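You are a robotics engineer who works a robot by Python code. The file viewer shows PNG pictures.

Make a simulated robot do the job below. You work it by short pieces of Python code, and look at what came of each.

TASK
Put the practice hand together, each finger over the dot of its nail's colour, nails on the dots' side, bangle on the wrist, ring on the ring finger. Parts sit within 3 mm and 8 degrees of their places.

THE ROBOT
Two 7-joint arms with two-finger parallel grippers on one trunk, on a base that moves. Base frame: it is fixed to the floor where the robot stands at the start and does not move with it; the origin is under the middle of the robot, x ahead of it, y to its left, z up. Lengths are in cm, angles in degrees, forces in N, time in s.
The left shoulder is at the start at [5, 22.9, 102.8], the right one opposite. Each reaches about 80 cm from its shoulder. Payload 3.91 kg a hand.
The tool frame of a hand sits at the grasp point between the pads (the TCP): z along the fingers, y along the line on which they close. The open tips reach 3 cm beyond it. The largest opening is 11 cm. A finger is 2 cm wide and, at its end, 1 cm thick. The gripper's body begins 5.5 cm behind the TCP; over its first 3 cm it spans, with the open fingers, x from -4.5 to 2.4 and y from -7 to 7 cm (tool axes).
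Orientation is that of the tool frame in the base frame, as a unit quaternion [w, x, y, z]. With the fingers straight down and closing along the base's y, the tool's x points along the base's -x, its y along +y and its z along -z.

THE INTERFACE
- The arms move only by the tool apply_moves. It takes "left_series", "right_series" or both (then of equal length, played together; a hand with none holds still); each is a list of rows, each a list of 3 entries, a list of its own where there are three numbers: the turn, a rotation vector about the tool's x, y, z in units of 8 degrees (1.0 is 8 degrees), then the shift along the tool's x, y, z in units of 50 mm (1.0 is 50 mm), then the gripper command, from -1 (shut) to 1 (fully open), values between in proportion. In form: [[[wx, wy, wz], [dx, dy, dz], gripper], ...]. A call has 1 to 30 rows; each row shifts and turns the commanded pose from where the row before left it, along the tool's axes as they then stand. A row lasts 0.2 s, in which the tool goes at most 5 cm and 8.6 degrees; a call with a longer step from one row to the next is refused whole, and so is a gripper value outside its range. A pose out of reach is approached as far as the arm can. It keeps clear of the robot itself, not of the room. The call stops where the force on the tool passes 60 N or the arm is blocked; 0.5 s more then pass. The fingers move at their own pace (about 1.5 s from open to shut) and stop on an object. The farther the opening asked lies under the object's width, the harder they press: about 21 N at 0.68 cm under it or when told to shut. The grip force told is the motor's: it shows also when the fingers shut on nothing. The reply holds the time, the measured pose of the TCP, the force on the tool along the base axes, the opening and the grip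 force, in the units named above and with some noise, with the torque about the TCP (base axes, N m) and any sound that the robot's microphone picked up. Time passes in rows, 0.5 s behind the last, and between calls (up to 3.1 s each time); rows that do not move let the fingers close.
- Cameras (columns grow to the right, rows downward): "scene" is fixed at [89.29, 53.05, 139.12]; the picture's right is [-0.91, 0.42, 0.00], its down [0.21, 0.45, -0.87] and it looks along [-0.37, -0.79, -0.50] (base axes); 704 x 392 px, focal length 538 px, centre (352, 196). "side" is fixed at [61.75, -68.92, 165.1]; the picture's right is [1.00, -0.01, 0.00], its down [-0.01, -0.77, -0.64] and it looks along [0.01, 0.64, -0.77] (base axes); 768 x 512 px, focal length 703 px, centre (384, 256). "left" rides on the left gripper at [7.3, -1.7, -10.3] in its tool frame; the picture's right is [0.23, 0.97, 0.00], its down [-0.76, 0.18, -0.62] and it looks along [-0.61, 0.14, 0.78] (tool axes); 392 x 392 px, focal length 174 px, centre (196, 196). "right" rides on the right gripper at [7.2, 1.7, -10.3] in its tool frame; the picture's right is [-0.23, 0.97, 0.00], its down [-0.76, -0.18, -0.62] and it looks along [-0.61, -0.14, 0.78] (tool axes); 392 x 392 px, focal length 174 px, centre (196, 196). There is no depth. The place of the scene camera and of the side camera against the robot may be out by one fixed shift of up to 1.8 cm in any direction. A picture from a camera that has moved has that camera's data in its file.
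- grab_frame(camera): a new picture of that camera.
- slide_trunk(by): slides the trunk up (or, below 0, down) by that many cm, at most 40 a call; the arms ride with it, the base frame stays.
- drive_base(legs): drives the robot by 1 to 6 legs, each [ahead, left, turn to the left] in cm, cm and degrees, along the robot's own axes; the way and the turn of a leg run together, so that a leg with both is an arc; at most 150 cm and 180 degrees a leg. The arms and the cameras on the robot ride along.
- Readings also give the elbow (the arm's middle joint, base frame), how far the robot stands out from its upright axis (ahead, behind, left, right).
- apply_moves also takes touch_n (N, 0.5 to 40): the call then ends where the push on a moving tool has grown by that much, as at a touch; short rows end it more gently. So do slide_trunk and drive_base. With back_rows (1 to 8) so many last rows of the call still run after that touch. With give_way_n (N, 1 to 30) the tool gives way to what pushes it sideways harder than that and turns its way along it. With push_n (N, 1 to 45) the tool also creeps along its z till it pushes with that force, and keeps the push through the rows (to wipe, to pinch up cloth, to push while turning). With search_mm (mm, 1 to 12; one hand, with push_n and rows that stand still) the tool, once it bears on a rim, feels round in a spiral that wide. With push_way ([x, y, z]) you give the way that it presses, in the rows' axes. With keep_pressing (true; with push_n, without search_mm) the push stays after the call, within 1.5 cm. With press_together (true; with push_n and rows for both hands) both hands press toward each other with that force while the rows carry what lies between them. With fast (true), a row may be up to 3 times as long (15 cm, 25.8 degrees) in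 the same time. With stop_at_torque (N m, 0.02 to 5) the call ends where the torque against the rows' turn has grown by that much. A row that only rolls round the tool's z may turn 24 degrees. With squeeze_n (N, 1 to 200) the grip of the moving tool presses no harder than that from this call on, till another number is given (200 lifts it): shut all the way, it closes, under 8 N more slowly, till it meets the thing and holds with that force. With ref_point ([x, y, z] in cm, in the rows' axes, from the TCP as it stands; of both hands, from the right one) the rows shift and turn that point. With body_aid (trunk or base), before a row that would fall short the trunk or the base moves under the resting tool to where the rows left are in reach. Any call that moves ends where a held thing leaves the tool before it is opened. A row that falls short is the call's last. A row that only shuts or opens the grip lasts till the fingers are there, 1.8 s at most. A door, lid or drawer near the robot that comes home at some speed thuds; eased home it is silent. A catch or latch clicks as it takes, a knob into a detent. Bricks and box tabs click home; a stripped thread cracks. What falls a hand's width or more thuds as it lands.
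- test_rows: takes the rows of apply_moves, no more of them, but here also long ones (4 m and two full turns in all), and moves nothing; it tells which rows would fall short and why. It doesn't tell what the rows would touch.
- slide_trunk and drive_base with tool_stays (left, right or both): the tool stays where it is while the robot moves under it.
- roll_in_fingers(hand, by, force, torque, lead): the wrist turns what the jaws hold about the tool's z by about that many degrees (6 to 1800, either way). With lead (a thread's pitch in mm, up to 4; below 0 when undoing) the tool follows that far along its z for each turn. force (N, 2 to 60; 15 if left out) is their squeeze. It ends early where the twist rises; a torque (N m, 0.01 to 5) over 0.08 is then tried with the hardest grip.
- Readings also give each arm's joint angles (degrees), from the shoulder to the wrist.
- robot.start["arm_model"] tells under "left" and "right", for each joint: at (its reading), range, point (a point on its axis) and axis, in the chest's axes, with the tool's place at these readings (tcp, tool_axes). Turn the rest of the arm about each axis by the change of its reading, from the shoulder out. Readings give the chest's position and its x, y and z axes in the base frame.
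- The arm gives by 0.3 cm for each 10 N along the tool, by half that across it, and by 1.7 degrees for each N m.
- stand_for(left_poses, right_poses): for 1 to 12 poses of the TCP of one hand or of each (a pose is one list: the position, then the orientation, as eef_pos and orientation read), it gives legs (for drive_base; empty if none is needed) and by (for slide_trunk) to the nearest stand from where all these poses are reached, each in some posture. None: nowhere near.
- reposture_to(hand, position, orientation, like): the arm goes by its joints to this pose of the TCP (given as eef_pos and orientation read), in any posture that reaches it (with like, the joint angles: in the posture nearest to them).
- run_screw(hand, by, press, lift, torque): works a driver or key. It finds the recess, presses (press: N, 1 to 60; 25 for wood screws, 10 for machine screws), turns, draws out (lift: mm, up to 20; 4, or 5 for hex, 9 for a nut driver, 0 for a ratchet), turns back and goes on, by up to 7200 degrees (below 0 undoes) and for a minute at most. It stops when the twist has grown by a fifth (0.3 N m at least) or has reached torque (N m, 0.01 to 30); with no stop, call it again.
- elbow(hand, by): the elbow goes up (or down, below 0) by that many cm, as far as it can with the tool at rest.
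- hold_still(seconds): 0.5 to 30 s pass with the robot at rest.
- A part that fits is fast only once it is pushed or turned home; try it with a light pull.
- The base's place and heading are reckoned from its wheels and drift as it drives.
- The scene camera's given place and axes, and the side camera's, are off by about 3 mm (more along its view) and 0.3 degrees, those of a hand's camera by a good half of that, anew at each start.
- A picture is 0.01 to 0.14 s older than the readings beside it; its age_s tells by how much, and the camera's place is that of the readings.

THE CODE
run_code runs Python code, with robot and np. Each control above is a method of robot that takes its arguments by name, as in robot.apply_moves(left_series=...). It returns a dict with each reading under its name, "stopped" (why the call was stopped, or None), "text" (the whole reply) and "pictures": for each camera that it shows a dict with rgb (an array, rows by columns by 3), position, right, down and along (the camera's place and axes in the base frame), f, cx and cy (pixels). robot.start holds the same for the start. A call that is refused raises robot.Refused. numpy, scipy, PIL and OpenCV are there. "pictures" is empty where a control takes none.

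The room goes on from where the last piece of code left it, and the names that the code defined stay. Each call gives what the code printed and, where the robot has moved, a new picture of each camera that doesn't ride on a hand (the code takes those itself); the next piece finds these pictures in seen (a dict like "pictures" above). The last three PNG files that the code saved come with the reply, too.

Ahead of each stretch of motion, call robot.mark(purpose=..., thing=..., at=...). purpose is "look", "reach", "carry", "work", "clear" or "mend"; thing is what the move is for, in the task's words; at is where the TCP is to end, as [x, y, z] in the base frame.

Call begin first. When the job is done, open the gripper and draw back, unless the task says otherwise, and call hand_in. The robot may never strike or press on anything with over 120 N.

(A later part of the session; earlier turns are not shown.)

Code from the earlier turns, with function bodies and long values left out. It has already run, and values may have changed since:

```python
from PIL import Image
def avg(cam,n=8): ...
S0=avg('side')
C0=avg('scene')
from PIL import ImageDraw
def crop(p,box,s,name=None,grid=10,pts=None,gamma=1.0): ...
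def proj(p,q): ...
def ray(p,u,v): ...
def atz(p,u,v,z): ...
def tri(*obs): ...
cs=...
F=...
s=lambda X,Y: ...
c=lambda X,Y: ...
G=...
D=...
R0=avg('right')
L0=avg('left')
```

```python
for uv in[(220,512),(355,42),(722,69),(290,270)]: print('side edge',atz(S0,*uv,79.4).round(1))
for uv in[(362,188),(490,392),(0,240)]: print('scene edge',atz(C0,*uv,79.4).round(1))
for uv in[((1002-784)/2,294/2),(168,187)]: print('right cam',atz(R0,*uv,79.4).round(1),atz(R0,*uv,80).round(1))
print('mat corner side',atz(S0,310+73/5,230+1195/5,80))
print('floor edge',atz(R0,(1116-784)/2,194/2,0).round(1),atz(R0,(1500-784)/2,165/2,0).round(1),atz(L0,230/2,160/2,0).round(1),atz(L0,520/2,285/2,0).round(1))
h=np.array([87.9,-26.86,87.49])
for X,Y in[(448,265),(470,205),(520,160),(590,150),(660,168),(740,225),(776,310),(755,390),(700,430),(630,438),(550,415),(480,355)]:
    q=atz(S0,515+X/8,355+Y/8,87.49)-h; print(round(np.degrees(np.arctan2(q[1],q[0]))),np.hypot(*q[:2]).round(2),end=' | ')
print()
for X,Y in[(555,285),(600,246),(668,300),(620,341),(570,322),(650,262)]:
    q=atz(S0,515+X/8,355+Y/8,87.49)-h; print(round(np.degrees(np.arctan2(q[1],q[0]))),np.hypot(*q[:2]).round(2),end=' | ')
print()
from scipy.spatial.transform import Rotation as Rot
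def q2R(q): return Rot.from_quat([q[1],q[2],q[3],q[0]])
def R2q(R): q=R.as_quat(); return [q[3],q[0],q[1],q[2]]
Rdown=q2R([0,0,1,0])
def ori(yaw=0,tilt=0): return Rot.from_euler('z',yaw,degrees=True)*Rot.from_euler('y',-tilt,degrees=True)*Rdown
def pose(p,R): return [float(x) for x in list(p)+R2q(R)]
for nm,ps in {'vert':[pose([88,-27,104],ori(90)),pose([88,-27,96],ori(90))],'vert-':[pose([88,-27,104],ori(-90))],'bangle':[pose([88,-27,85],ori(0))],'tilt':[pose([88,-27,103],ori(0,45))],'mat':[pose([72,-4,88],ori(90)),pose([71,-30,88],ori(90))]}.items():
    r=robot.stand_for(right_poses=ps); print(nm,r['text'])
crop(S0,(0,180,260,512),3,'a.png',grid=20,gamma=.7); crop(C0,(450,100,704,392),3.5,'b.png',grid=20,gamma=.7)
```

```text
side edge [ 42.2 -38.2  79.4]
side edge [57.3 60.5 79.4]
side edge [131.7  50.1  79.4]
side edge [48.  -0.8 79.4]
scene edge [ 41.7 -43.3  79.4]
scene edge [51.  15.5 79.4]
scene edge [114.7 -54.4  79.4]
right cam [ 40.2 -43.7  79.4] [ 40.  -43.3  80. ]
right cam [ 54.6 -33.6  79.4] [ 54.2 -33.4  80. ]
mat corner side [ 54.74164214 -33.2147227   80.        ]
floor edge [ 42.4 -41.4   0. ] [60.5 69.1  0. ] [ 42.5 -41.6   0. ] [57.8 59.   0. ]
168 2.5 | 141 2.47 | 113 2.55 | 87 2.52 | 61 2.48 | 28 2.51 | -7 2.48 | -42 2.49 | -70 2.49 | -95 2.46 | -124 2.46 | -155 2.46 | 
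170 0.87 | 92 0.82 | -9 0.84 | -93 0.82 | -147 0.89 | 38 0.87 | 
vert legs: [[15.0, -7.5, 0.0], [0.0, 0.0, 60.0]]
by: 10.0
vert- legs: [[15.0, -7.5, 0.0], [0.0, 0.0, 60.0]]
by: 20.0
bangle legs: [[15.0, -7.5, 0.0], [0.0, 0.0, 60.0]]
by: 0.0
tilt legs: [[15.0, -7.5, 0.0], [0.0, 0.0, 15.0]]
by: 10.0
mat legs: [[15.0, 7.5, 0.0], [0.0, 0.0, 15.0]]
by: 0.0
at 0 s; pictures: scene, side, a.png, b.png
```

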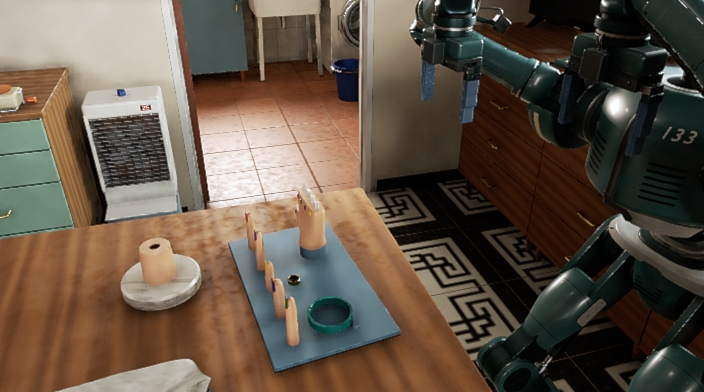

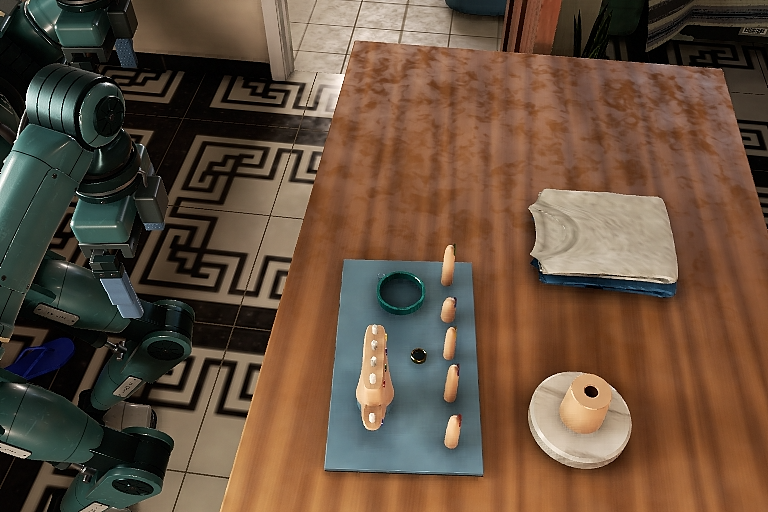

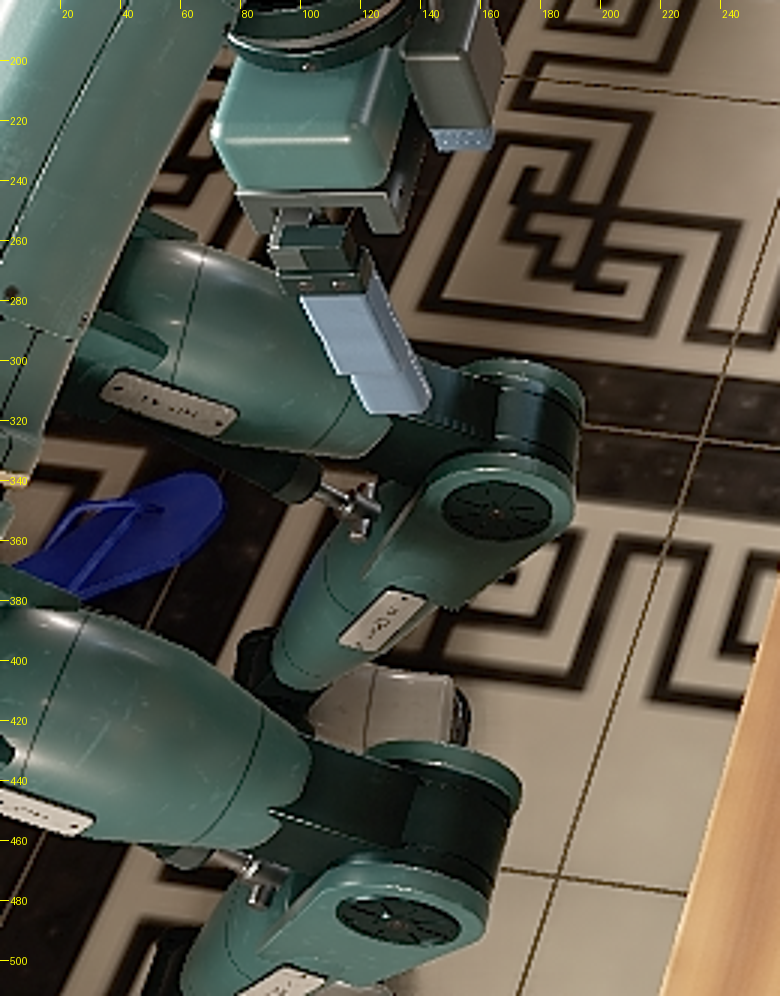

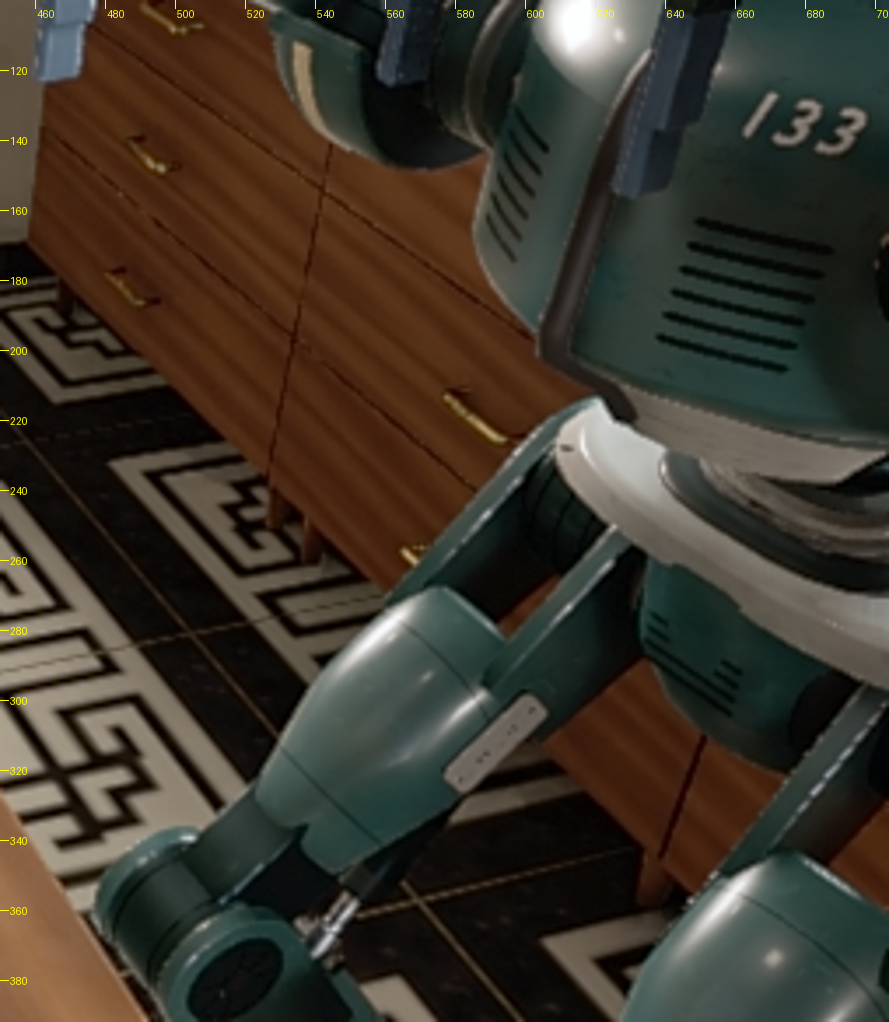

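```python
print('slipper',atz(S0,70,345,1).round(1),atz(S0,10,370,1).round(1),'toe L',atz(S0,155,418,3).round(1))
print('knee',tri((S0,146,476),(C0,505,366)))
AM=robot.start['arm_model']['right']
q0=np.array(AM['at']);PT=np.array(AM['point']);AX=np.array(AM['axis']);RG=np.array(AM['range'])
def fk(q):
    R=np.eye(3);t=np.zeros(3);pts=[]
    for i in range(7):
        pts.append(R@PT[i]+t)
        Ri=Rot.from_rotvec(AX[i]/np.linalg.norm(AX[i])*np.radians(q[i]-q0[i])).as_matrix()
        t=R@(PT[i]-Ri@PT[i])+t;R=R@Ri
    return R@np.array(AM['tcp'])+t,R@np.array(AM['tool_axes']).T,pts
from scipy.optimize import least_squares
def ik(p,R,qi):
    mid=RG.mean(1);hw=(RG[:,1]-RG[:,0])/2
    def f(q):
        a,B,_=fk(q)
        return np.r_[a-p,30*Rot.from_matrix(B@R.T).as_rotvec(),0.3*((q-mid)/hw)**3]
    r=least_squares(f,np.clip(qi,RG[:,0]+1,RG[:,1]-1),bounds=(RG[:,0],RG[:,1]),max_nfev=60)
    return r.x,np.linalg.norm(r.fun[:6])
T={'bangle':(65,-6.4,83.2),'bset':(88,-27,85),'palm':(61,-24,91),'palmup':(61,-24,101),'pset':(88,-27,96),'f1':(72,-4,88),'f5':(71,-30,87),'fup':(71,-25,107),'th':(88,-34,98),'top':(88,-26,112),'ring':(67,-17,83.2)}
for bx,by,hd,dz in[(22,-4,30,18),(22,0,35,18),(24,2,25,18),(20,-6,40,18)]:
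    Rb=Rot.from_euler('z',hd,degrees=True);o=np.array([bx,by,102.8+dz]);print((bx,by,hd,dz),'shoulder',(Rb.apply([5,-22.9,0])+o).round(1))
    qi=np.array([80,50,-70,80,-70,90,-40.])
    for k,p in T.items():
        q,e=ik(Rb.inv().apply(np.array(p)-o),(Rb.inv()*ori(-92)).as_matrix(),qi)
        print('  ',k,q.round(0),round(e,2),'margin',np.minimum(q-RG[:,0],RG[:,1]-q).min().round(0),'elbow',(Rb.apply(fk(q)[2][3])+o).round(0))
```

```text
slipper [-23.   36.1   1. ] [-36.8  28.4   1. ] toe L [ 5.3 12.9  3. ]
knee (array([ 16.86, -15.77,  37.27]), [array([-4.7, -2.3]), array([-3.8,  1.5])])
(22, -4, 30, 18) shoulder [ 37.8 -21.3 120.8]
   bangle [  60.   57.  -91.  115. -117.   74.    4.] 0.0 margin 29.0 elbow [ 64. -35. 112.]
   bset [ 62.  67. -81.  66. -93.  70. -59.] 0.0 margin 45.0 elbow [ 62. -39. 114.]
   palm [  10.  104.  -45.  138. -108.   56.  -12.] 0.01 margin 6.0 elbow [ 53. -47. 127.]
   palmup [ 32. 114. -45. 143. -85.  68. -22.] 0.01 margin 1.0 elbow [ 48. -49. 131.]
   pset [ 79.  73. -86.  75. -91.  83. -56.] 0.0 margin 32.0 elbow [ 62. -41. 119.]
   f1 [  73.   54.  -93.  104. -104.   76.   -6.] 0.0 margin 39.0 elbow [ 66. -32. 115.]
   f5 [  6.  98. -42. 112. -97.  54. -37.] 0.0 margin 32.0 elbow [ 54. -47. 124.]
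   fup [ 13. 115. -18. 120. -71.  75. -37.] 0.0 margin 24.0 elbow [ 51. -46. 133.]
   th [ 78.  79. -82.  71. -91.  85. -66.] 0.0 margin 30.0 elbow [ 60. -43. 119.]
   top [ 112.   70. -101.   73.  -86.  101.  -55.] 0.0 margin 14.0 elbow [ 62. -40. 125.]
   ring [  43.   75.  -75.  118. -116.   69.  -12.] 0.0 margin 26.0 elbow [ 59. -43. 114.]
(22, 0, 35, 18) shoulder [ 39.2 -15.9 120.8]
   bangle [  46.   71.  -80.  122. -119.   71.    1.] 0.0 margin 22.0 elbow [ 63. -34. 113.]
   bset [ 49.  78. -71.  68. -90.  67. -64.] 0.0 margin 48.0 elbow [ 62. -36. 116.]
   palm [  27.  117.  -73.  138. -107.   44.  -20.] 0.01 margin 6.0 elbow [ 52. -42. 132.]
   palmup [ 57. 127. -73. 143. -86.  69. -35.] 0.01 margin 1.0 elbow [ 43. -45. 131.]
   pset [ 63.  85. -71.  77. -91.  82. -62.] 0.0 margin 33.0 elbow [ 61. -38. 119.]
   f1 [  64.   69.  -85.  112. -107.   75.   -8.] 0.0 margin 32.0 elbow [ 65. -32. 115.]
   f5 [ 13. 109. -62. 111. -86.  38. -47.] 0.0 margin 33.0 elbow [ 56. -41. 129.]
   fup [ 41. 120. -48. 121. -72.  76. -46.] 0.0 margin 23.0 elbow [ 48. -43. 132.]
   th [ 40.  90. -46.  70. -88.  83. -72.] 0.0 margin 32.0 elbow [ 59. -40. 120.]
   top [107.  82. -90.  75. -92. 106. -61.] 0.0 margin 9.0 elbow [ 62. -37. 123.]
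   ring [  13.   89.  -53.  121. -114.   57.  -14.] 0.0 margin 23.0 elbow [ 58. -40. 119.]
(24, 2, 25, 18) shoulder [ 38.2 -16.6 120.8]
   bangle [  56.   62.  -89.  120. -119.   74.   -1.] 0.0 margin 24.0 elbow [ 62. -35. 112.]
   bset [ 62.  66. -81.  65. -93.  70. -65.] 0.0 margin 45.0 elbow [ 61. -36. 114.]
   palm [  17.  108.  -56.  137. -106.   52.  -23.] 0.01 margin 7.0 elbow [ 50. -44. 129.]
   palmup [ 42. 117. -56. 141. -85.  68. -34.] 0.01 margin 3.0 elbow [ 43. -46. 131.]
   pset [ 79.  73. -86.  74. -91.  83. -62.] 0.0 margin 32.0 elbow [ 60. -38. 119.]
   f1 [  71.   58.  -92.  109. -106.   76.   -9.] 0.0 margin 35.0 elbow [ 64. -32. 115.]
   f5 [  6. 100. -44. 110. -94.  52. -46.] 0.0 margin 34.0 elbow [ 52. -44. 125.]
   fup [ 18. 115. -24. 119. -71.  75. -45.] 0.0 margin 25.0 elbow [ 48. -43. 133.]
   th [ 80.  77. -84.  68. -91.  85. -73.] 0.0 margin 30.0 elbow [ 59. -40. 119.]
   top [ 112.   70. -101.   72.  -86.  101.  -61.] 0.0 margin 14.0 elbow [ 61. -37. 125.]
   ring [  36.   79.  -70.  119. -116.   67.  -19.] 0.0 margin 25.0 elbow [ 56. -42. 115.]
(20, -6, 40, 18) shoulder [ 38.6 -20.3 120.8]
   bangle [  52.   67.  -84.  117. -117.   72.    5.] 0.0 margin 27.0 elbow [ 65. -35. 113.]
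   bset [ 49.  78. -71.  69. -90.  67. -59.] 0.0 margin 48.0 elbow [ 63. -39. 116.]
   palm [  24.  113.  -67.  139. -108.   48.  -10.] 0.01 margin 5.0 elbow [ 55. -45. 131.]
   palmup [ 52. 123. -66. 144. -86.  68. -23.] 0.01 margin 0.0 elbow [ 47. -48. 131.]
   pset [ 63.  85. -71.  77. -91.  82. -56.] 0.0 margin 33.0 elbow [ 62. -41. 119.]
   f1 [  67.   65.  -87.  107. -105.   75.   -5.] 0.0 margin 37.0 elbow [ 67. -32. 115.]
   f5 [ 12. 108. -60. 113. -89.  40. -37.] 0.0 margin 31.0 elbow [ 57. -44. 129.]
   fup [ 38. 119. -44. 122. -72.  76. -38.] 0.0 margin 22.0 elbow [ 51. -46. 133.]
   th [-11. 102. -13.  73. -70.  71. -69.] 0.0 margin 44.0 elbow [ 60. -42. 126.]
   top [107.  82. -90.  75. -92. 106. -55.] 0.0 margin 9.0 elbow [ 63. -40. 123.]
   ring [  23.   85.  -59.  120. -114.   62.   -9.] 0.0 margin 24.0 elbow [ 60. -42. 117.]
at 0 s; pictures: none, as the robot has not moved
```

```python
robot.mark(purpose='reach',thing='bangle',at=[65,-6.4,83.3])
r=robot.slide_trunk(by=18); print(r['text'])
R1=avg('right',4); L1=avg('left',4)
Image.fromarray(np.hstack([L1['rgb'],R1['rgb']]).astype(np.uint8)).resize((1568,784),Image.LANCZOS).save('c.png')
```

```text
time: 2.8
left_eef_pos: [28.48, 4.82, 130.72]
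left_orientation: [0.0, 0.0, 1.0, -0.001]
left_force: [0.4, 0.4, -1.0]
left_torque: [0.0, 0.01, -0.01]
left_grip_width: 10.99
left_grasp_force: 0.2
left_joint angles: [118.6, 19.3, -63.4, 102.3, -52.2, 115.1, -81.5]
left_elbow: [30.86, 31.7, 135.79]
right_eef_pos: [35.92, -21.09, 127.07]
right_orientation: [0.0, -0.001, 1.0, 0.0]
right_force: [-0.2, -0.6, -0.2]
right_torque: [-0.02, -0.02, -0.02]
right_grip_width: 11.0
right_grasp_force: 0.1
right_joint angles: [121.1, 48.7, -79.5, 105.8, -58.4, 115.1, -113.7]
right_elbow: [23.86, -44.72, 132.27]
trunk travel left (down, up): [-42.8, 7.5]
robot x, y, heading: [-0.19, -0.16, 0.1]
stands out: [40.4, 29.5, 37.8, 51.5]
chest position: [0.02, -0.02, 120.7]
chest axes: [[1.0, 0.0, -0.0001], [0.0, 1.0, 0.0], [0.0001, 0.0, 1.0]]
at 3 s; pictures: scene, side, c.png
```

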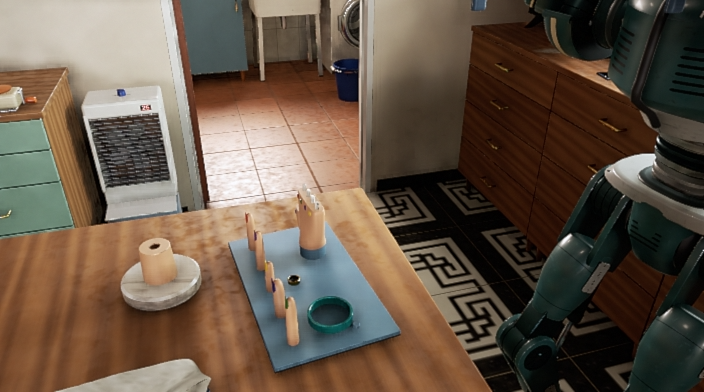

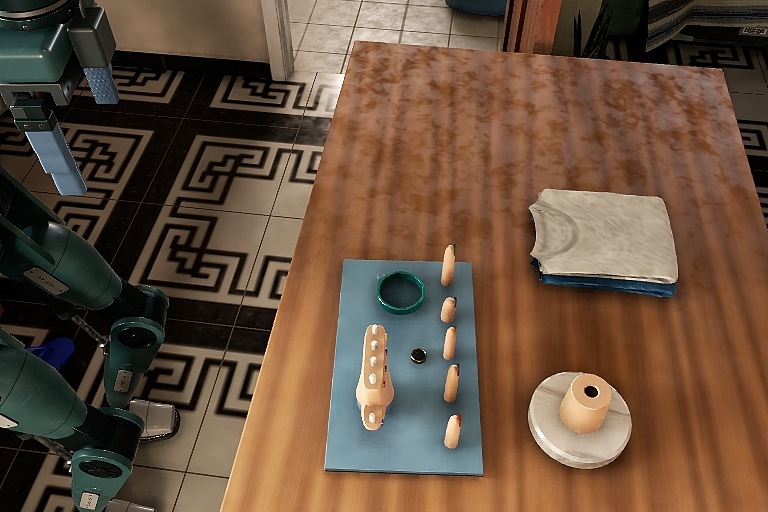

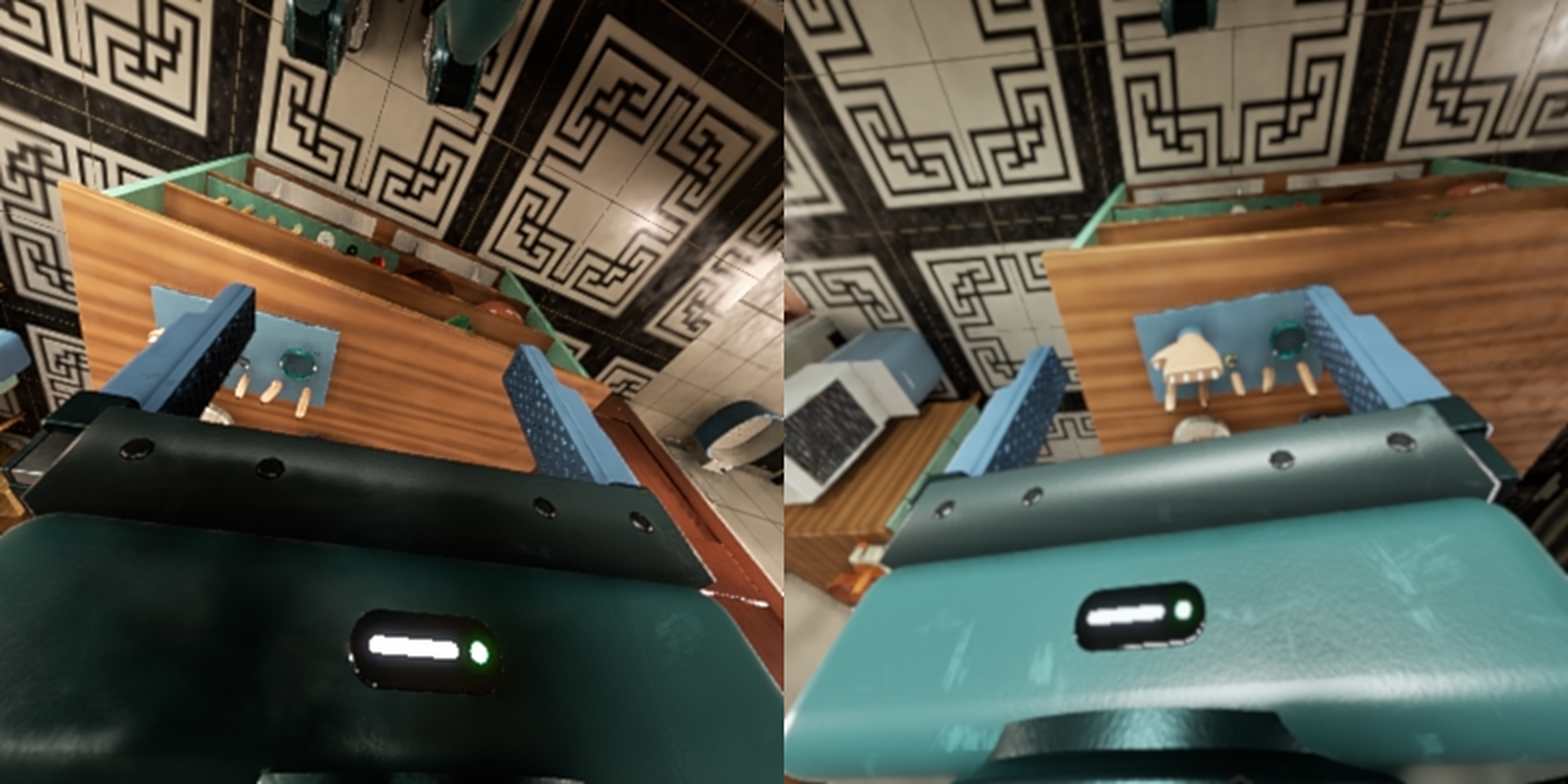

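```python
print(tri((R1,189.5,16),(L1,142.5,27.5)),tri((R1,213,12.5),(L1,167,36)))
for z in(45,50):print(atz(R1,189.5,16,z).round(1),atz(R1,213,12.5,z).round(1),atz(L1,142.5,27.5,z).round(1),atz(L1,167,36,z).round(1))
print('corner',tri((R1,(1045-784)/2,252/2),(L1,30,91),(R0,109,147)))
print('mat corner',tri((R1,(1134-784)/2,316/2),(L1,76,142.5),(R0,168,187),(L0,40,167.5)))
print('bangle',tri((R1,(1289-784)/2,340/2),(L1,296/2,365/2),(R0,268,200.5)))
crop(R0,(100,80,392,160),5,'a.png',grid=20,gamma=.7);crop(L0,(0,70,330,240),4.5,'b.png',grid=20,gamma=.7);crop(R1,(165,140,280,220),10,'c.png')
```

```text
(array([ 17.08, -18.82,  49.8 ]), [array([0.3, 0.7]), array([-0.2, -0.7])]) (array([ 17.3 , -10.14,  44.45]), [array([-0.,  0.]), array([-0., -0.])])
[ 16.3 -18.9  45. ] [ 17.4 -10.2  45. ] [ 17.1 -19.9  45. ] [ 17.3 -10.1  45. ]
[ 16.9 -18.9  50. ] [ 18.  -10.7  50. ] [ 17.3 -18.7  50. ] [17.5 -9.4 50. ]
corner (array([ 39.87, -42.71,  81.61]), [array([-0. , -0.8]), array([ 1. , -0.1]), array([-0.7,  1.7])])
mat corner (array([ 53.45, -32.77,  81.64]), [array([-0.4, -0.1]), array([-0.2, -0.5]), array([0.6, 0.8]), array([0.5, 0. ])])
bangle (array([64.24, -6.78, 82.06]), [array([-0.4, -0.1]), array([ 0.6, -0.8]), array([0.2, 1.5])])
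at 3 s; pictures: a.png, b.png, c.png
```

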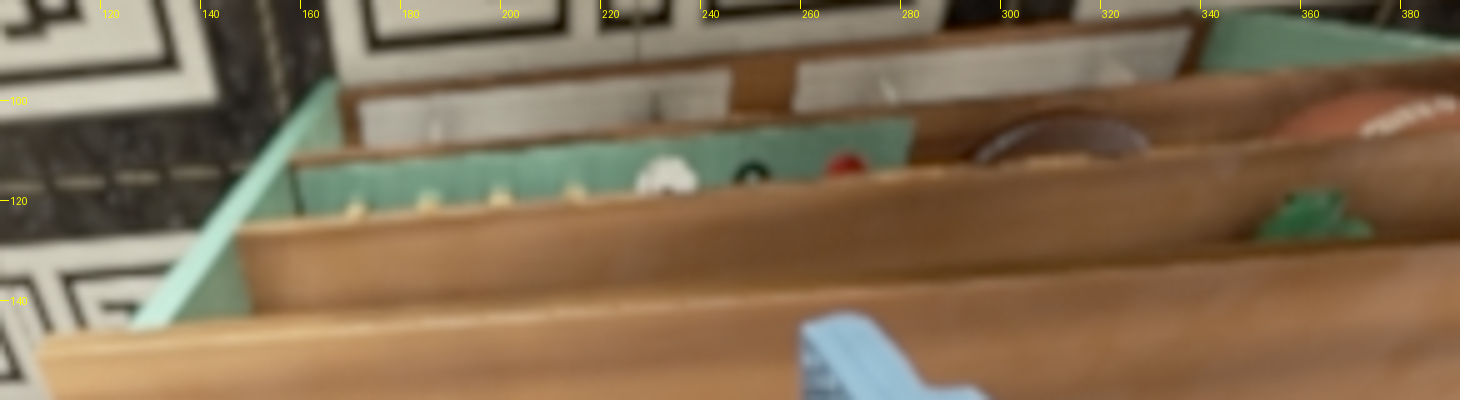

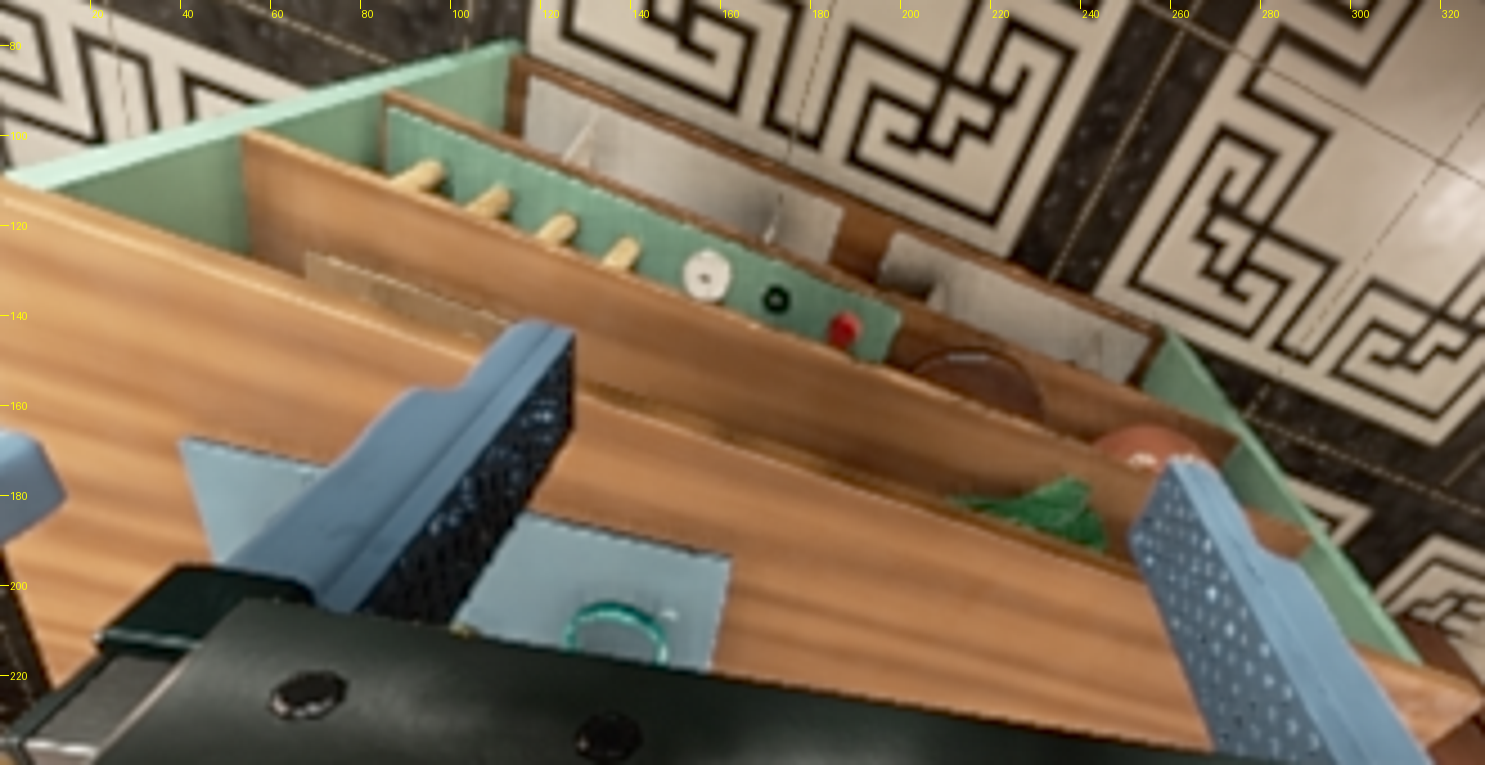

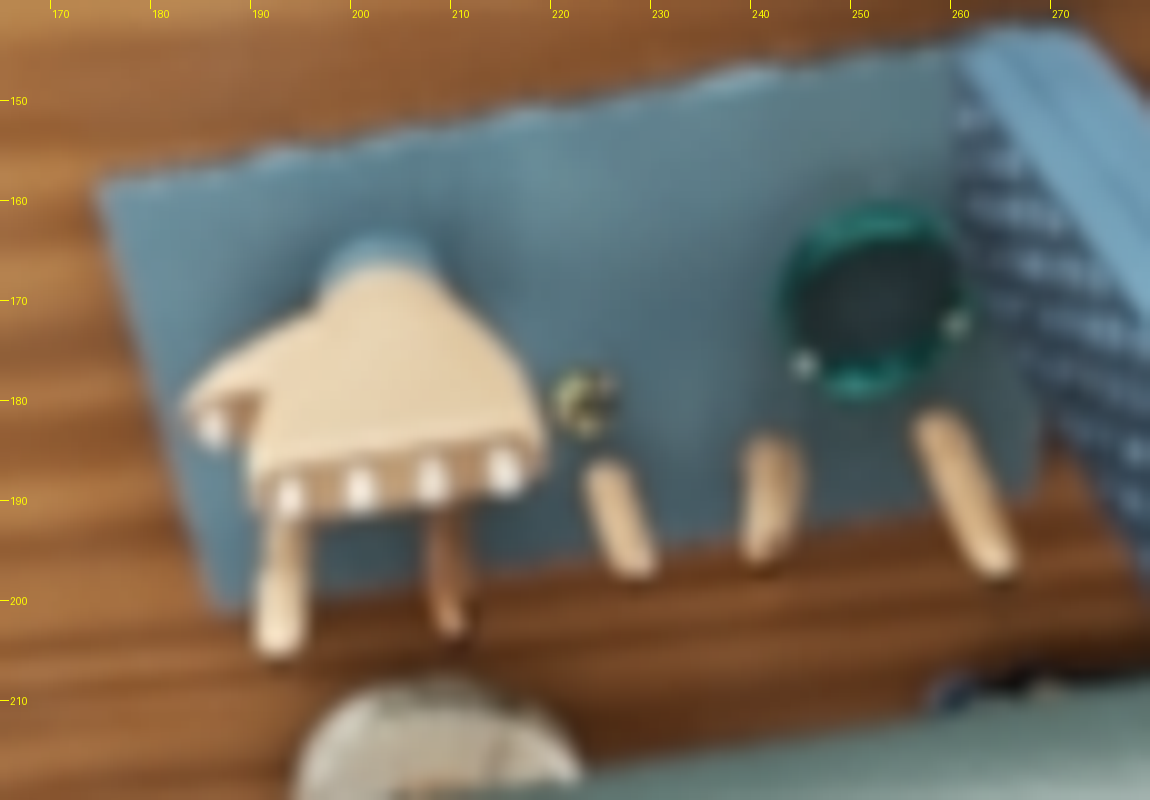

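```python
r=robot.drive_base(legs=[[16.7,-7.4,28]]); print(r['text']); last=r
R2=avg('right',4)
crop(R2,(0,0,392,260),3.5,'c.png',grid=20)
```

```text
time: 4.8
left_eef_pos: [40.73, 14.22, 130.76]
left_orientation: [0.001, -0.236, 0.972, -0.001]
left_force: [-0.7, -0.1, 0.1]
left_torque: [0.01, 0.01, 0.02]
left_grip_width: 10.99
left_grasp_force: 0.1
left_joint angles: [118.6, 19.3, -63.4, 102.3, -52.2, 115.2, -81.6]
left_elbow: [30.55, 38.83, 135.81]
right_eef_pos: [59.18, -5.37, 127.09]
right_orientation: [0.0, -0.237, 0.972, 0.0]
right_force: [-0.8, 0.0, 0.1]
right_torque: [0.01, -0.02, -0.01]
right_grip_width: 11.0
right_grasp_force: 0.2
right_joint angles: [121.2, 48.6, -79.5, 105.7, -58.4, 115.1, -113.7]
right_elbow: [59.08, -32.27, 132.63]
trunk travel left (down, up): [-42.7, 7.6]
robot x, y, heading: [17.54, -3.69, 27.4]
stands out: [40.4, 29.5, 37.8, 51.4]
chest position: [17.7, -3.27, 120.8]
chest axes: [[0.8881, 0.4596, -0.0004], [-0.4596, 0.8881, 0.0], [0.0004, 0.0002, 1.0]]
at 5 s; pictures: scene, side, c.png
```

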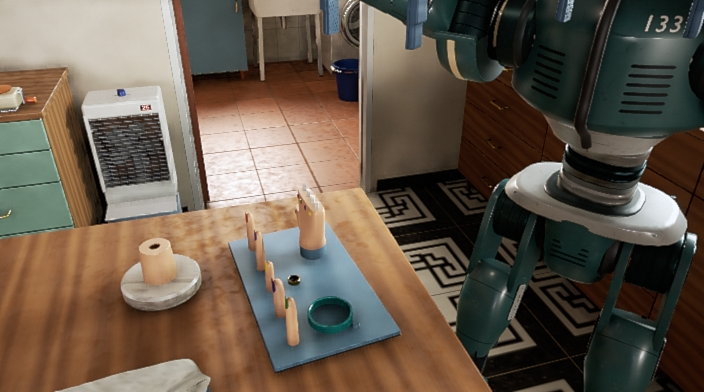

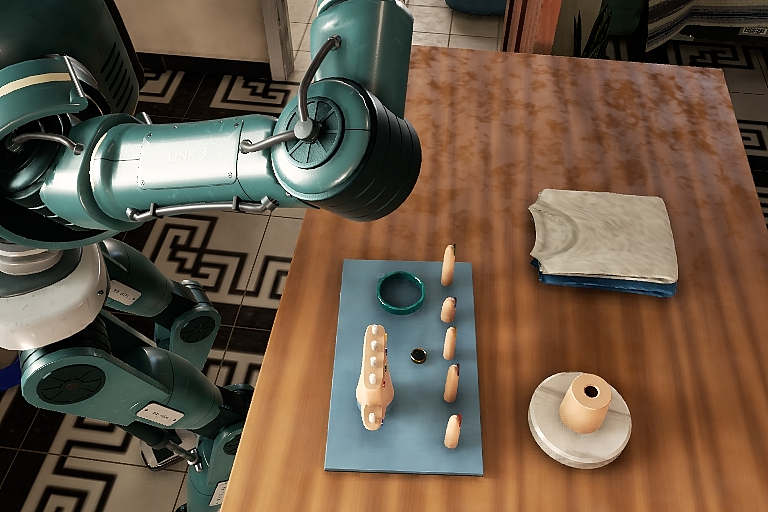

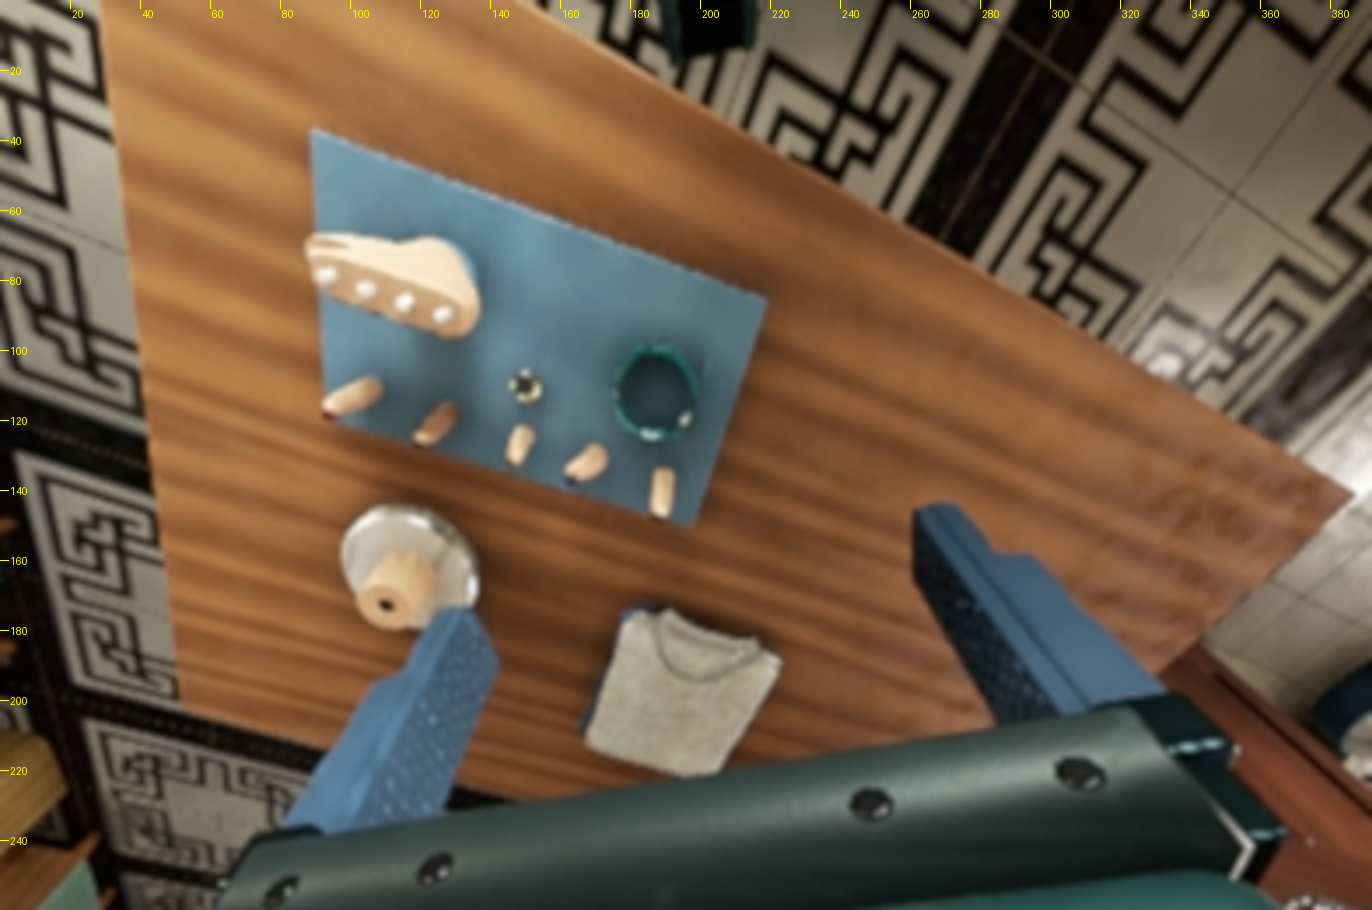

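```python
# landmarks in the fixed cameras' frame -> shift to the arm's frame
LM=[((54.74,-33.21,80),(311/3.5,128/3.5)),((56.44,0.68,80),(767/3.5,299/3.5)),((76.3,-0.09,80),(694/3.5,527/3.5)),((87.9,-26.86,87.49),(386/3.5,605/3.5)),((67.33,-17.23,80.49),(525/3.5,386/3.5)),((65.16,-6.39,80.71),(655/3.5,392/3.5)),((61.32,-20.47,92.3),(443/3.5,313/3.5)),((61.05,-27.35,92.3),(325/3.5,275/3.5))]
f=lambda t:np.concatenate([proj(R2,np.array(a)+t)-b for a,b in LM])
o=least_squares(f,np.zeros(3));SH=o.x;print(SH,o.fun.round(1))
def cur(): return np.array(last['right_eef_pos'],float),q2R(last['right_orientation'])
GW=[11.0]
def gcmd(w): return float(np.clip(2*w/11-1,-1,1))
def rounded(P,rad):
    P=[np.array(p,float) for p in P];out=[P[0]]
    for i in range(1,len(P)-1):
        a,b,c=P[i-1],P[i],P[i+1];la=np.linalg.norm(a-b);lc=np.linalg.norm(c-b)
        rr=rad[i-1] if np.iterable(rad) else rad
        ra=min(rr,la*(0.5 if i>1 else 1));rc=min(rr,lc*(0.5 if i<len(P)-2 else 1))
        A=b+(a-b)/la*ra;C=b+(c-b)/lc*rc
        out+=[(1-t)**2*A+2*t*(1-t)*b+t*t*C for t in np.linspace(0,1,12)]
    out.append(P[-1]);return np.array(out)
def plan(way,R=None,w=None,step=3.0,rad=3,rot=(0,1),gr=(0,1),n=None):
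    p0,R0_=cur();R=R0_ if R is None else R
    Pp=rounded([p0]+list(way),rad);s=np.r_[0,np.cumsum(np.linalg.norm(np.diff(Pp,axis=0),axis=1))];L=max(s[-1],1e-6)
    rv=(R0_.inv()*R).as_rotvec();ang=np.degrees(np.linalg.norm(rv))
    if n is None: n=int(min(30,max(2,np.ceil(1.34*L/step),np.ceil(1.34*ang/8/(rot[1]-rot[0])))))
    t=(np.arange(n)+.5)/n;v=np.minimum(1,np.minimum(t,1-t)/.25);u=np.cumsum(v)/v.sum()
    w0=GW[0];w=w0 if w is None else w
    rows=[];pp,Rp=p0,R0_
    for x in u:
        p=np.array([np.interp(x*L,s,Pp[:,i]) for i in range(3)])
        Rn=R0_*Rot.from_rotvec(rv*np.clip((x-rot[0])/(rot[1]-rot[0]),0,1))
        g=w0+(w-w0)*np.clip((x-gr[0])/(gr[1]-gr[0]),0,1)
        rows.append([(np.degrees((Rp.inv()*Rn).as_rotvec())/8).tolist(),(Rp.inv().apply(p-pp)/5).tolist(),gcmd(g)])
        pp,Rp=p,Rn
    return rows
def show(r):
    e=(q2R(r['right_orientation'])*Rdown.inv()).as_euler('zyx',degrees=True)
    print('t',r['time'],'pos',r['right_eef_pos'],'yaw,ry,rx',e.round(2),'F',r['right_force'],'T',r['right_torque'],'w',r['right_grip_width'],'gf',r['right_grasp_force'],'\n  q',r['right_joint angles'],'elb',r['right_elbow'],'chest',r['chest position'],'stop',r['stopped'])
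    for ln in r['text'].split('\n'):
        if not ln.startswith(('time','left_','right_','trunk tr','robot x','stands','chest')): print('  >>',ln)
def run(rows,**k):
    global last
    last=robot.apply_moves(right_series=rows,**k);GW[0]=(rows[-1][2]+1)*5.5;show(last);return last
B=np.array([65.16,-6.39,80.71])+SH
rows=plan([[B[0],B[1],100],[B[0],B[1],93]],ori(0),9.4,step=4,rad=6)
print(len(rows),robot.test_rows(right_series=rows)['text'])
robot.mark(purpose='reach',thing='bangle',at=[B[0],B[1],84.5])
run(rows)
R3=avg('right',6); crop(R3,(0,0,392,260),3.5,'c.png',grid=20)
```

```text
[-0.1055149  -0.30969748  0.65270898] [-0.7 -0.1 -0.1 -0.2 -0.1 -0.4  0.4  0.3  0.1 -0.5  0.1  0.  -0.1  0.2
  0.4  0.4]
12 every row is in reach
t 7.7 pos [64.95, -6.73, 93.24] yaw,ry,rx [ 0.  0. -0.] F [-0.2, -0.2, 0.1] T [-0.01, -0.01, 0.02] w 9.4 gf 0.0 
  q [94.0, 57.1, -111.6, 114.1, -95.6, 72.5, -95.2] elb [60.57, -34.87, 121.17] chest [17.7, -3.3, 120.82] stop None
  >> right joints allow a turn about the tool's z of: [260.0, -70.0]
at 8 s; pictures: scene, side, c.png
```

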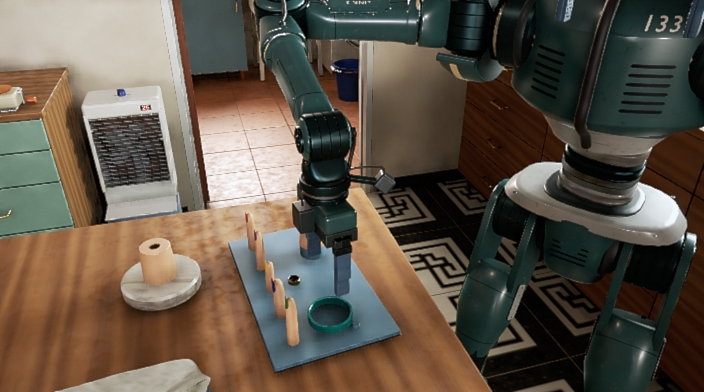

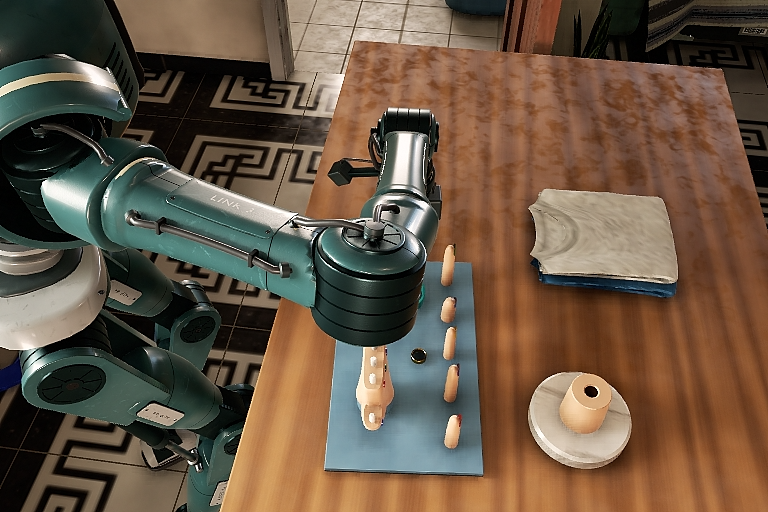

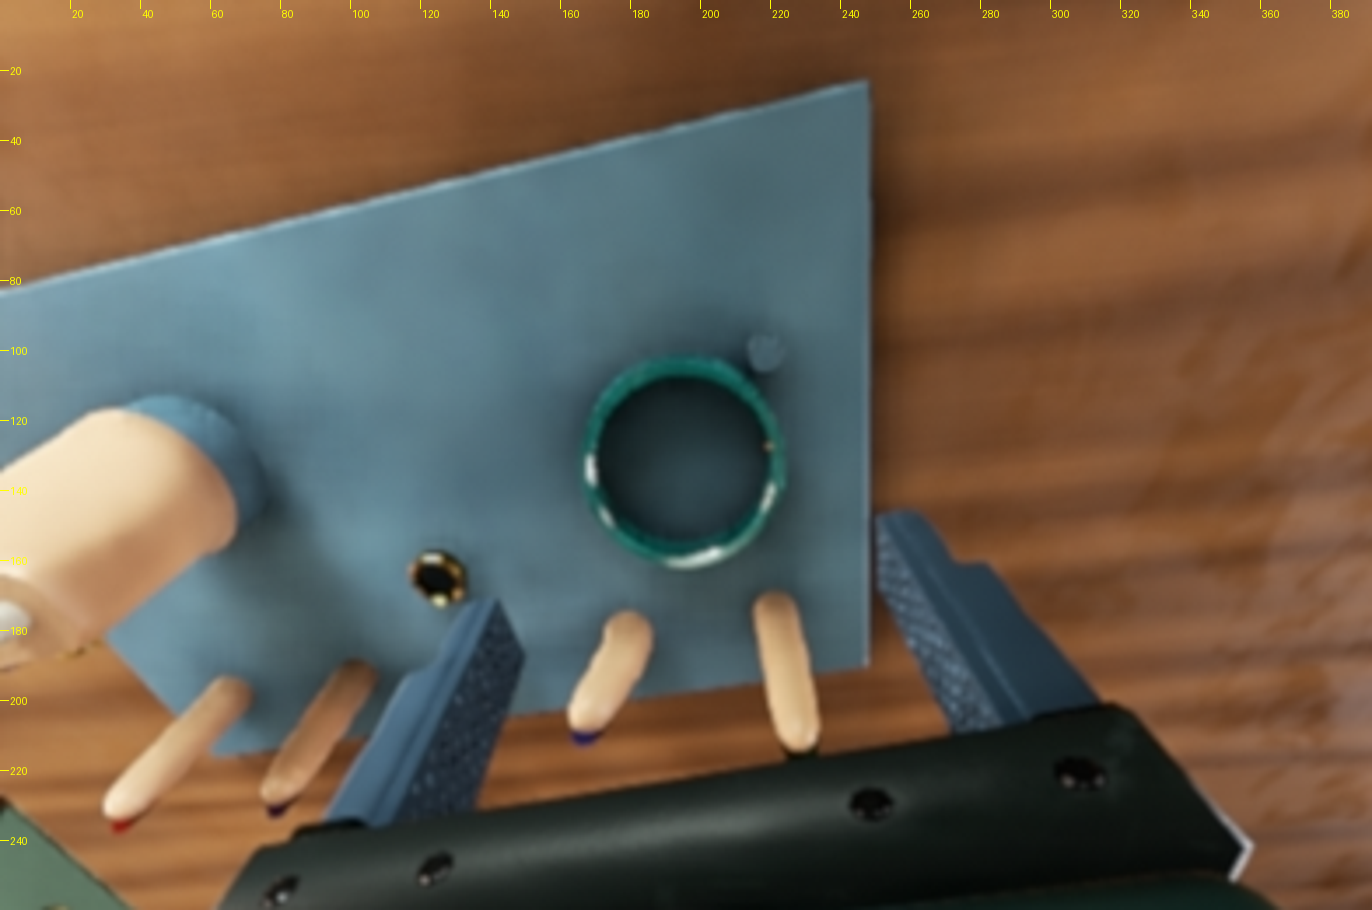

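```python
def snap(n=6):
    p=avg('right',n);p['tcp'],p['R']=cur();p['w']=last['right_grip_width'];return p
R3['tcp'],R3['R']=cur();R3['w']=9.4
R2['tcp']=np.array([59.18,-5.37,127.09]);R2['R']=q2R([0,-.237,.972,0])
for p in(R2,R3): print(p['R'].inv().apply(p['position']-p['tcp']),p['R'].inv().apply([p['right'],p['down'],p['along']]).round(4))
for i in range(4): print(robot.grab_frame(camera='right')['pictures']['right']['position'])
def tl(p,v): return p['tcp']+p['R'].apply(v)
pts=[tl(R3,[sx,sy*4.7,3]) for sx in(-1,1) for sy in(-1,1)]+[np.array(a)+SH for a,b in LM]
crop(R3,(110,85,280,225),8,'a.png',pts=pts);crop(R3,(0,100,140,245),8,'b.png',pts=pts);crop(R3,(220,5,270,55),10,'c.png',pts=pts)
```

```text
[  7.23590647   1.57767473 -10.41      ] [[-2.277e-01  9.737e-01  3.000e-04]
 [-7.611e-01 -1.778e-01 -6.237e-01]
 [-6.073e-01 -1.423e-01  7.816e-01]]
[  7.23   1.74 -10.14] [[-0.2273  0.9739  0.    ]
 [-0.7613 -0.1777 -0.6236]
 [-0.6072 -0.1418  0.7817]]
[ 57.72  -4.99 103.38]
[ 57.72  -4.99 103.38]
[ 57.72  -4.99 103.38]
[ 57.72  -4.99 103.38]
at 8 s; pictures: a.png, b.png, c.png
```

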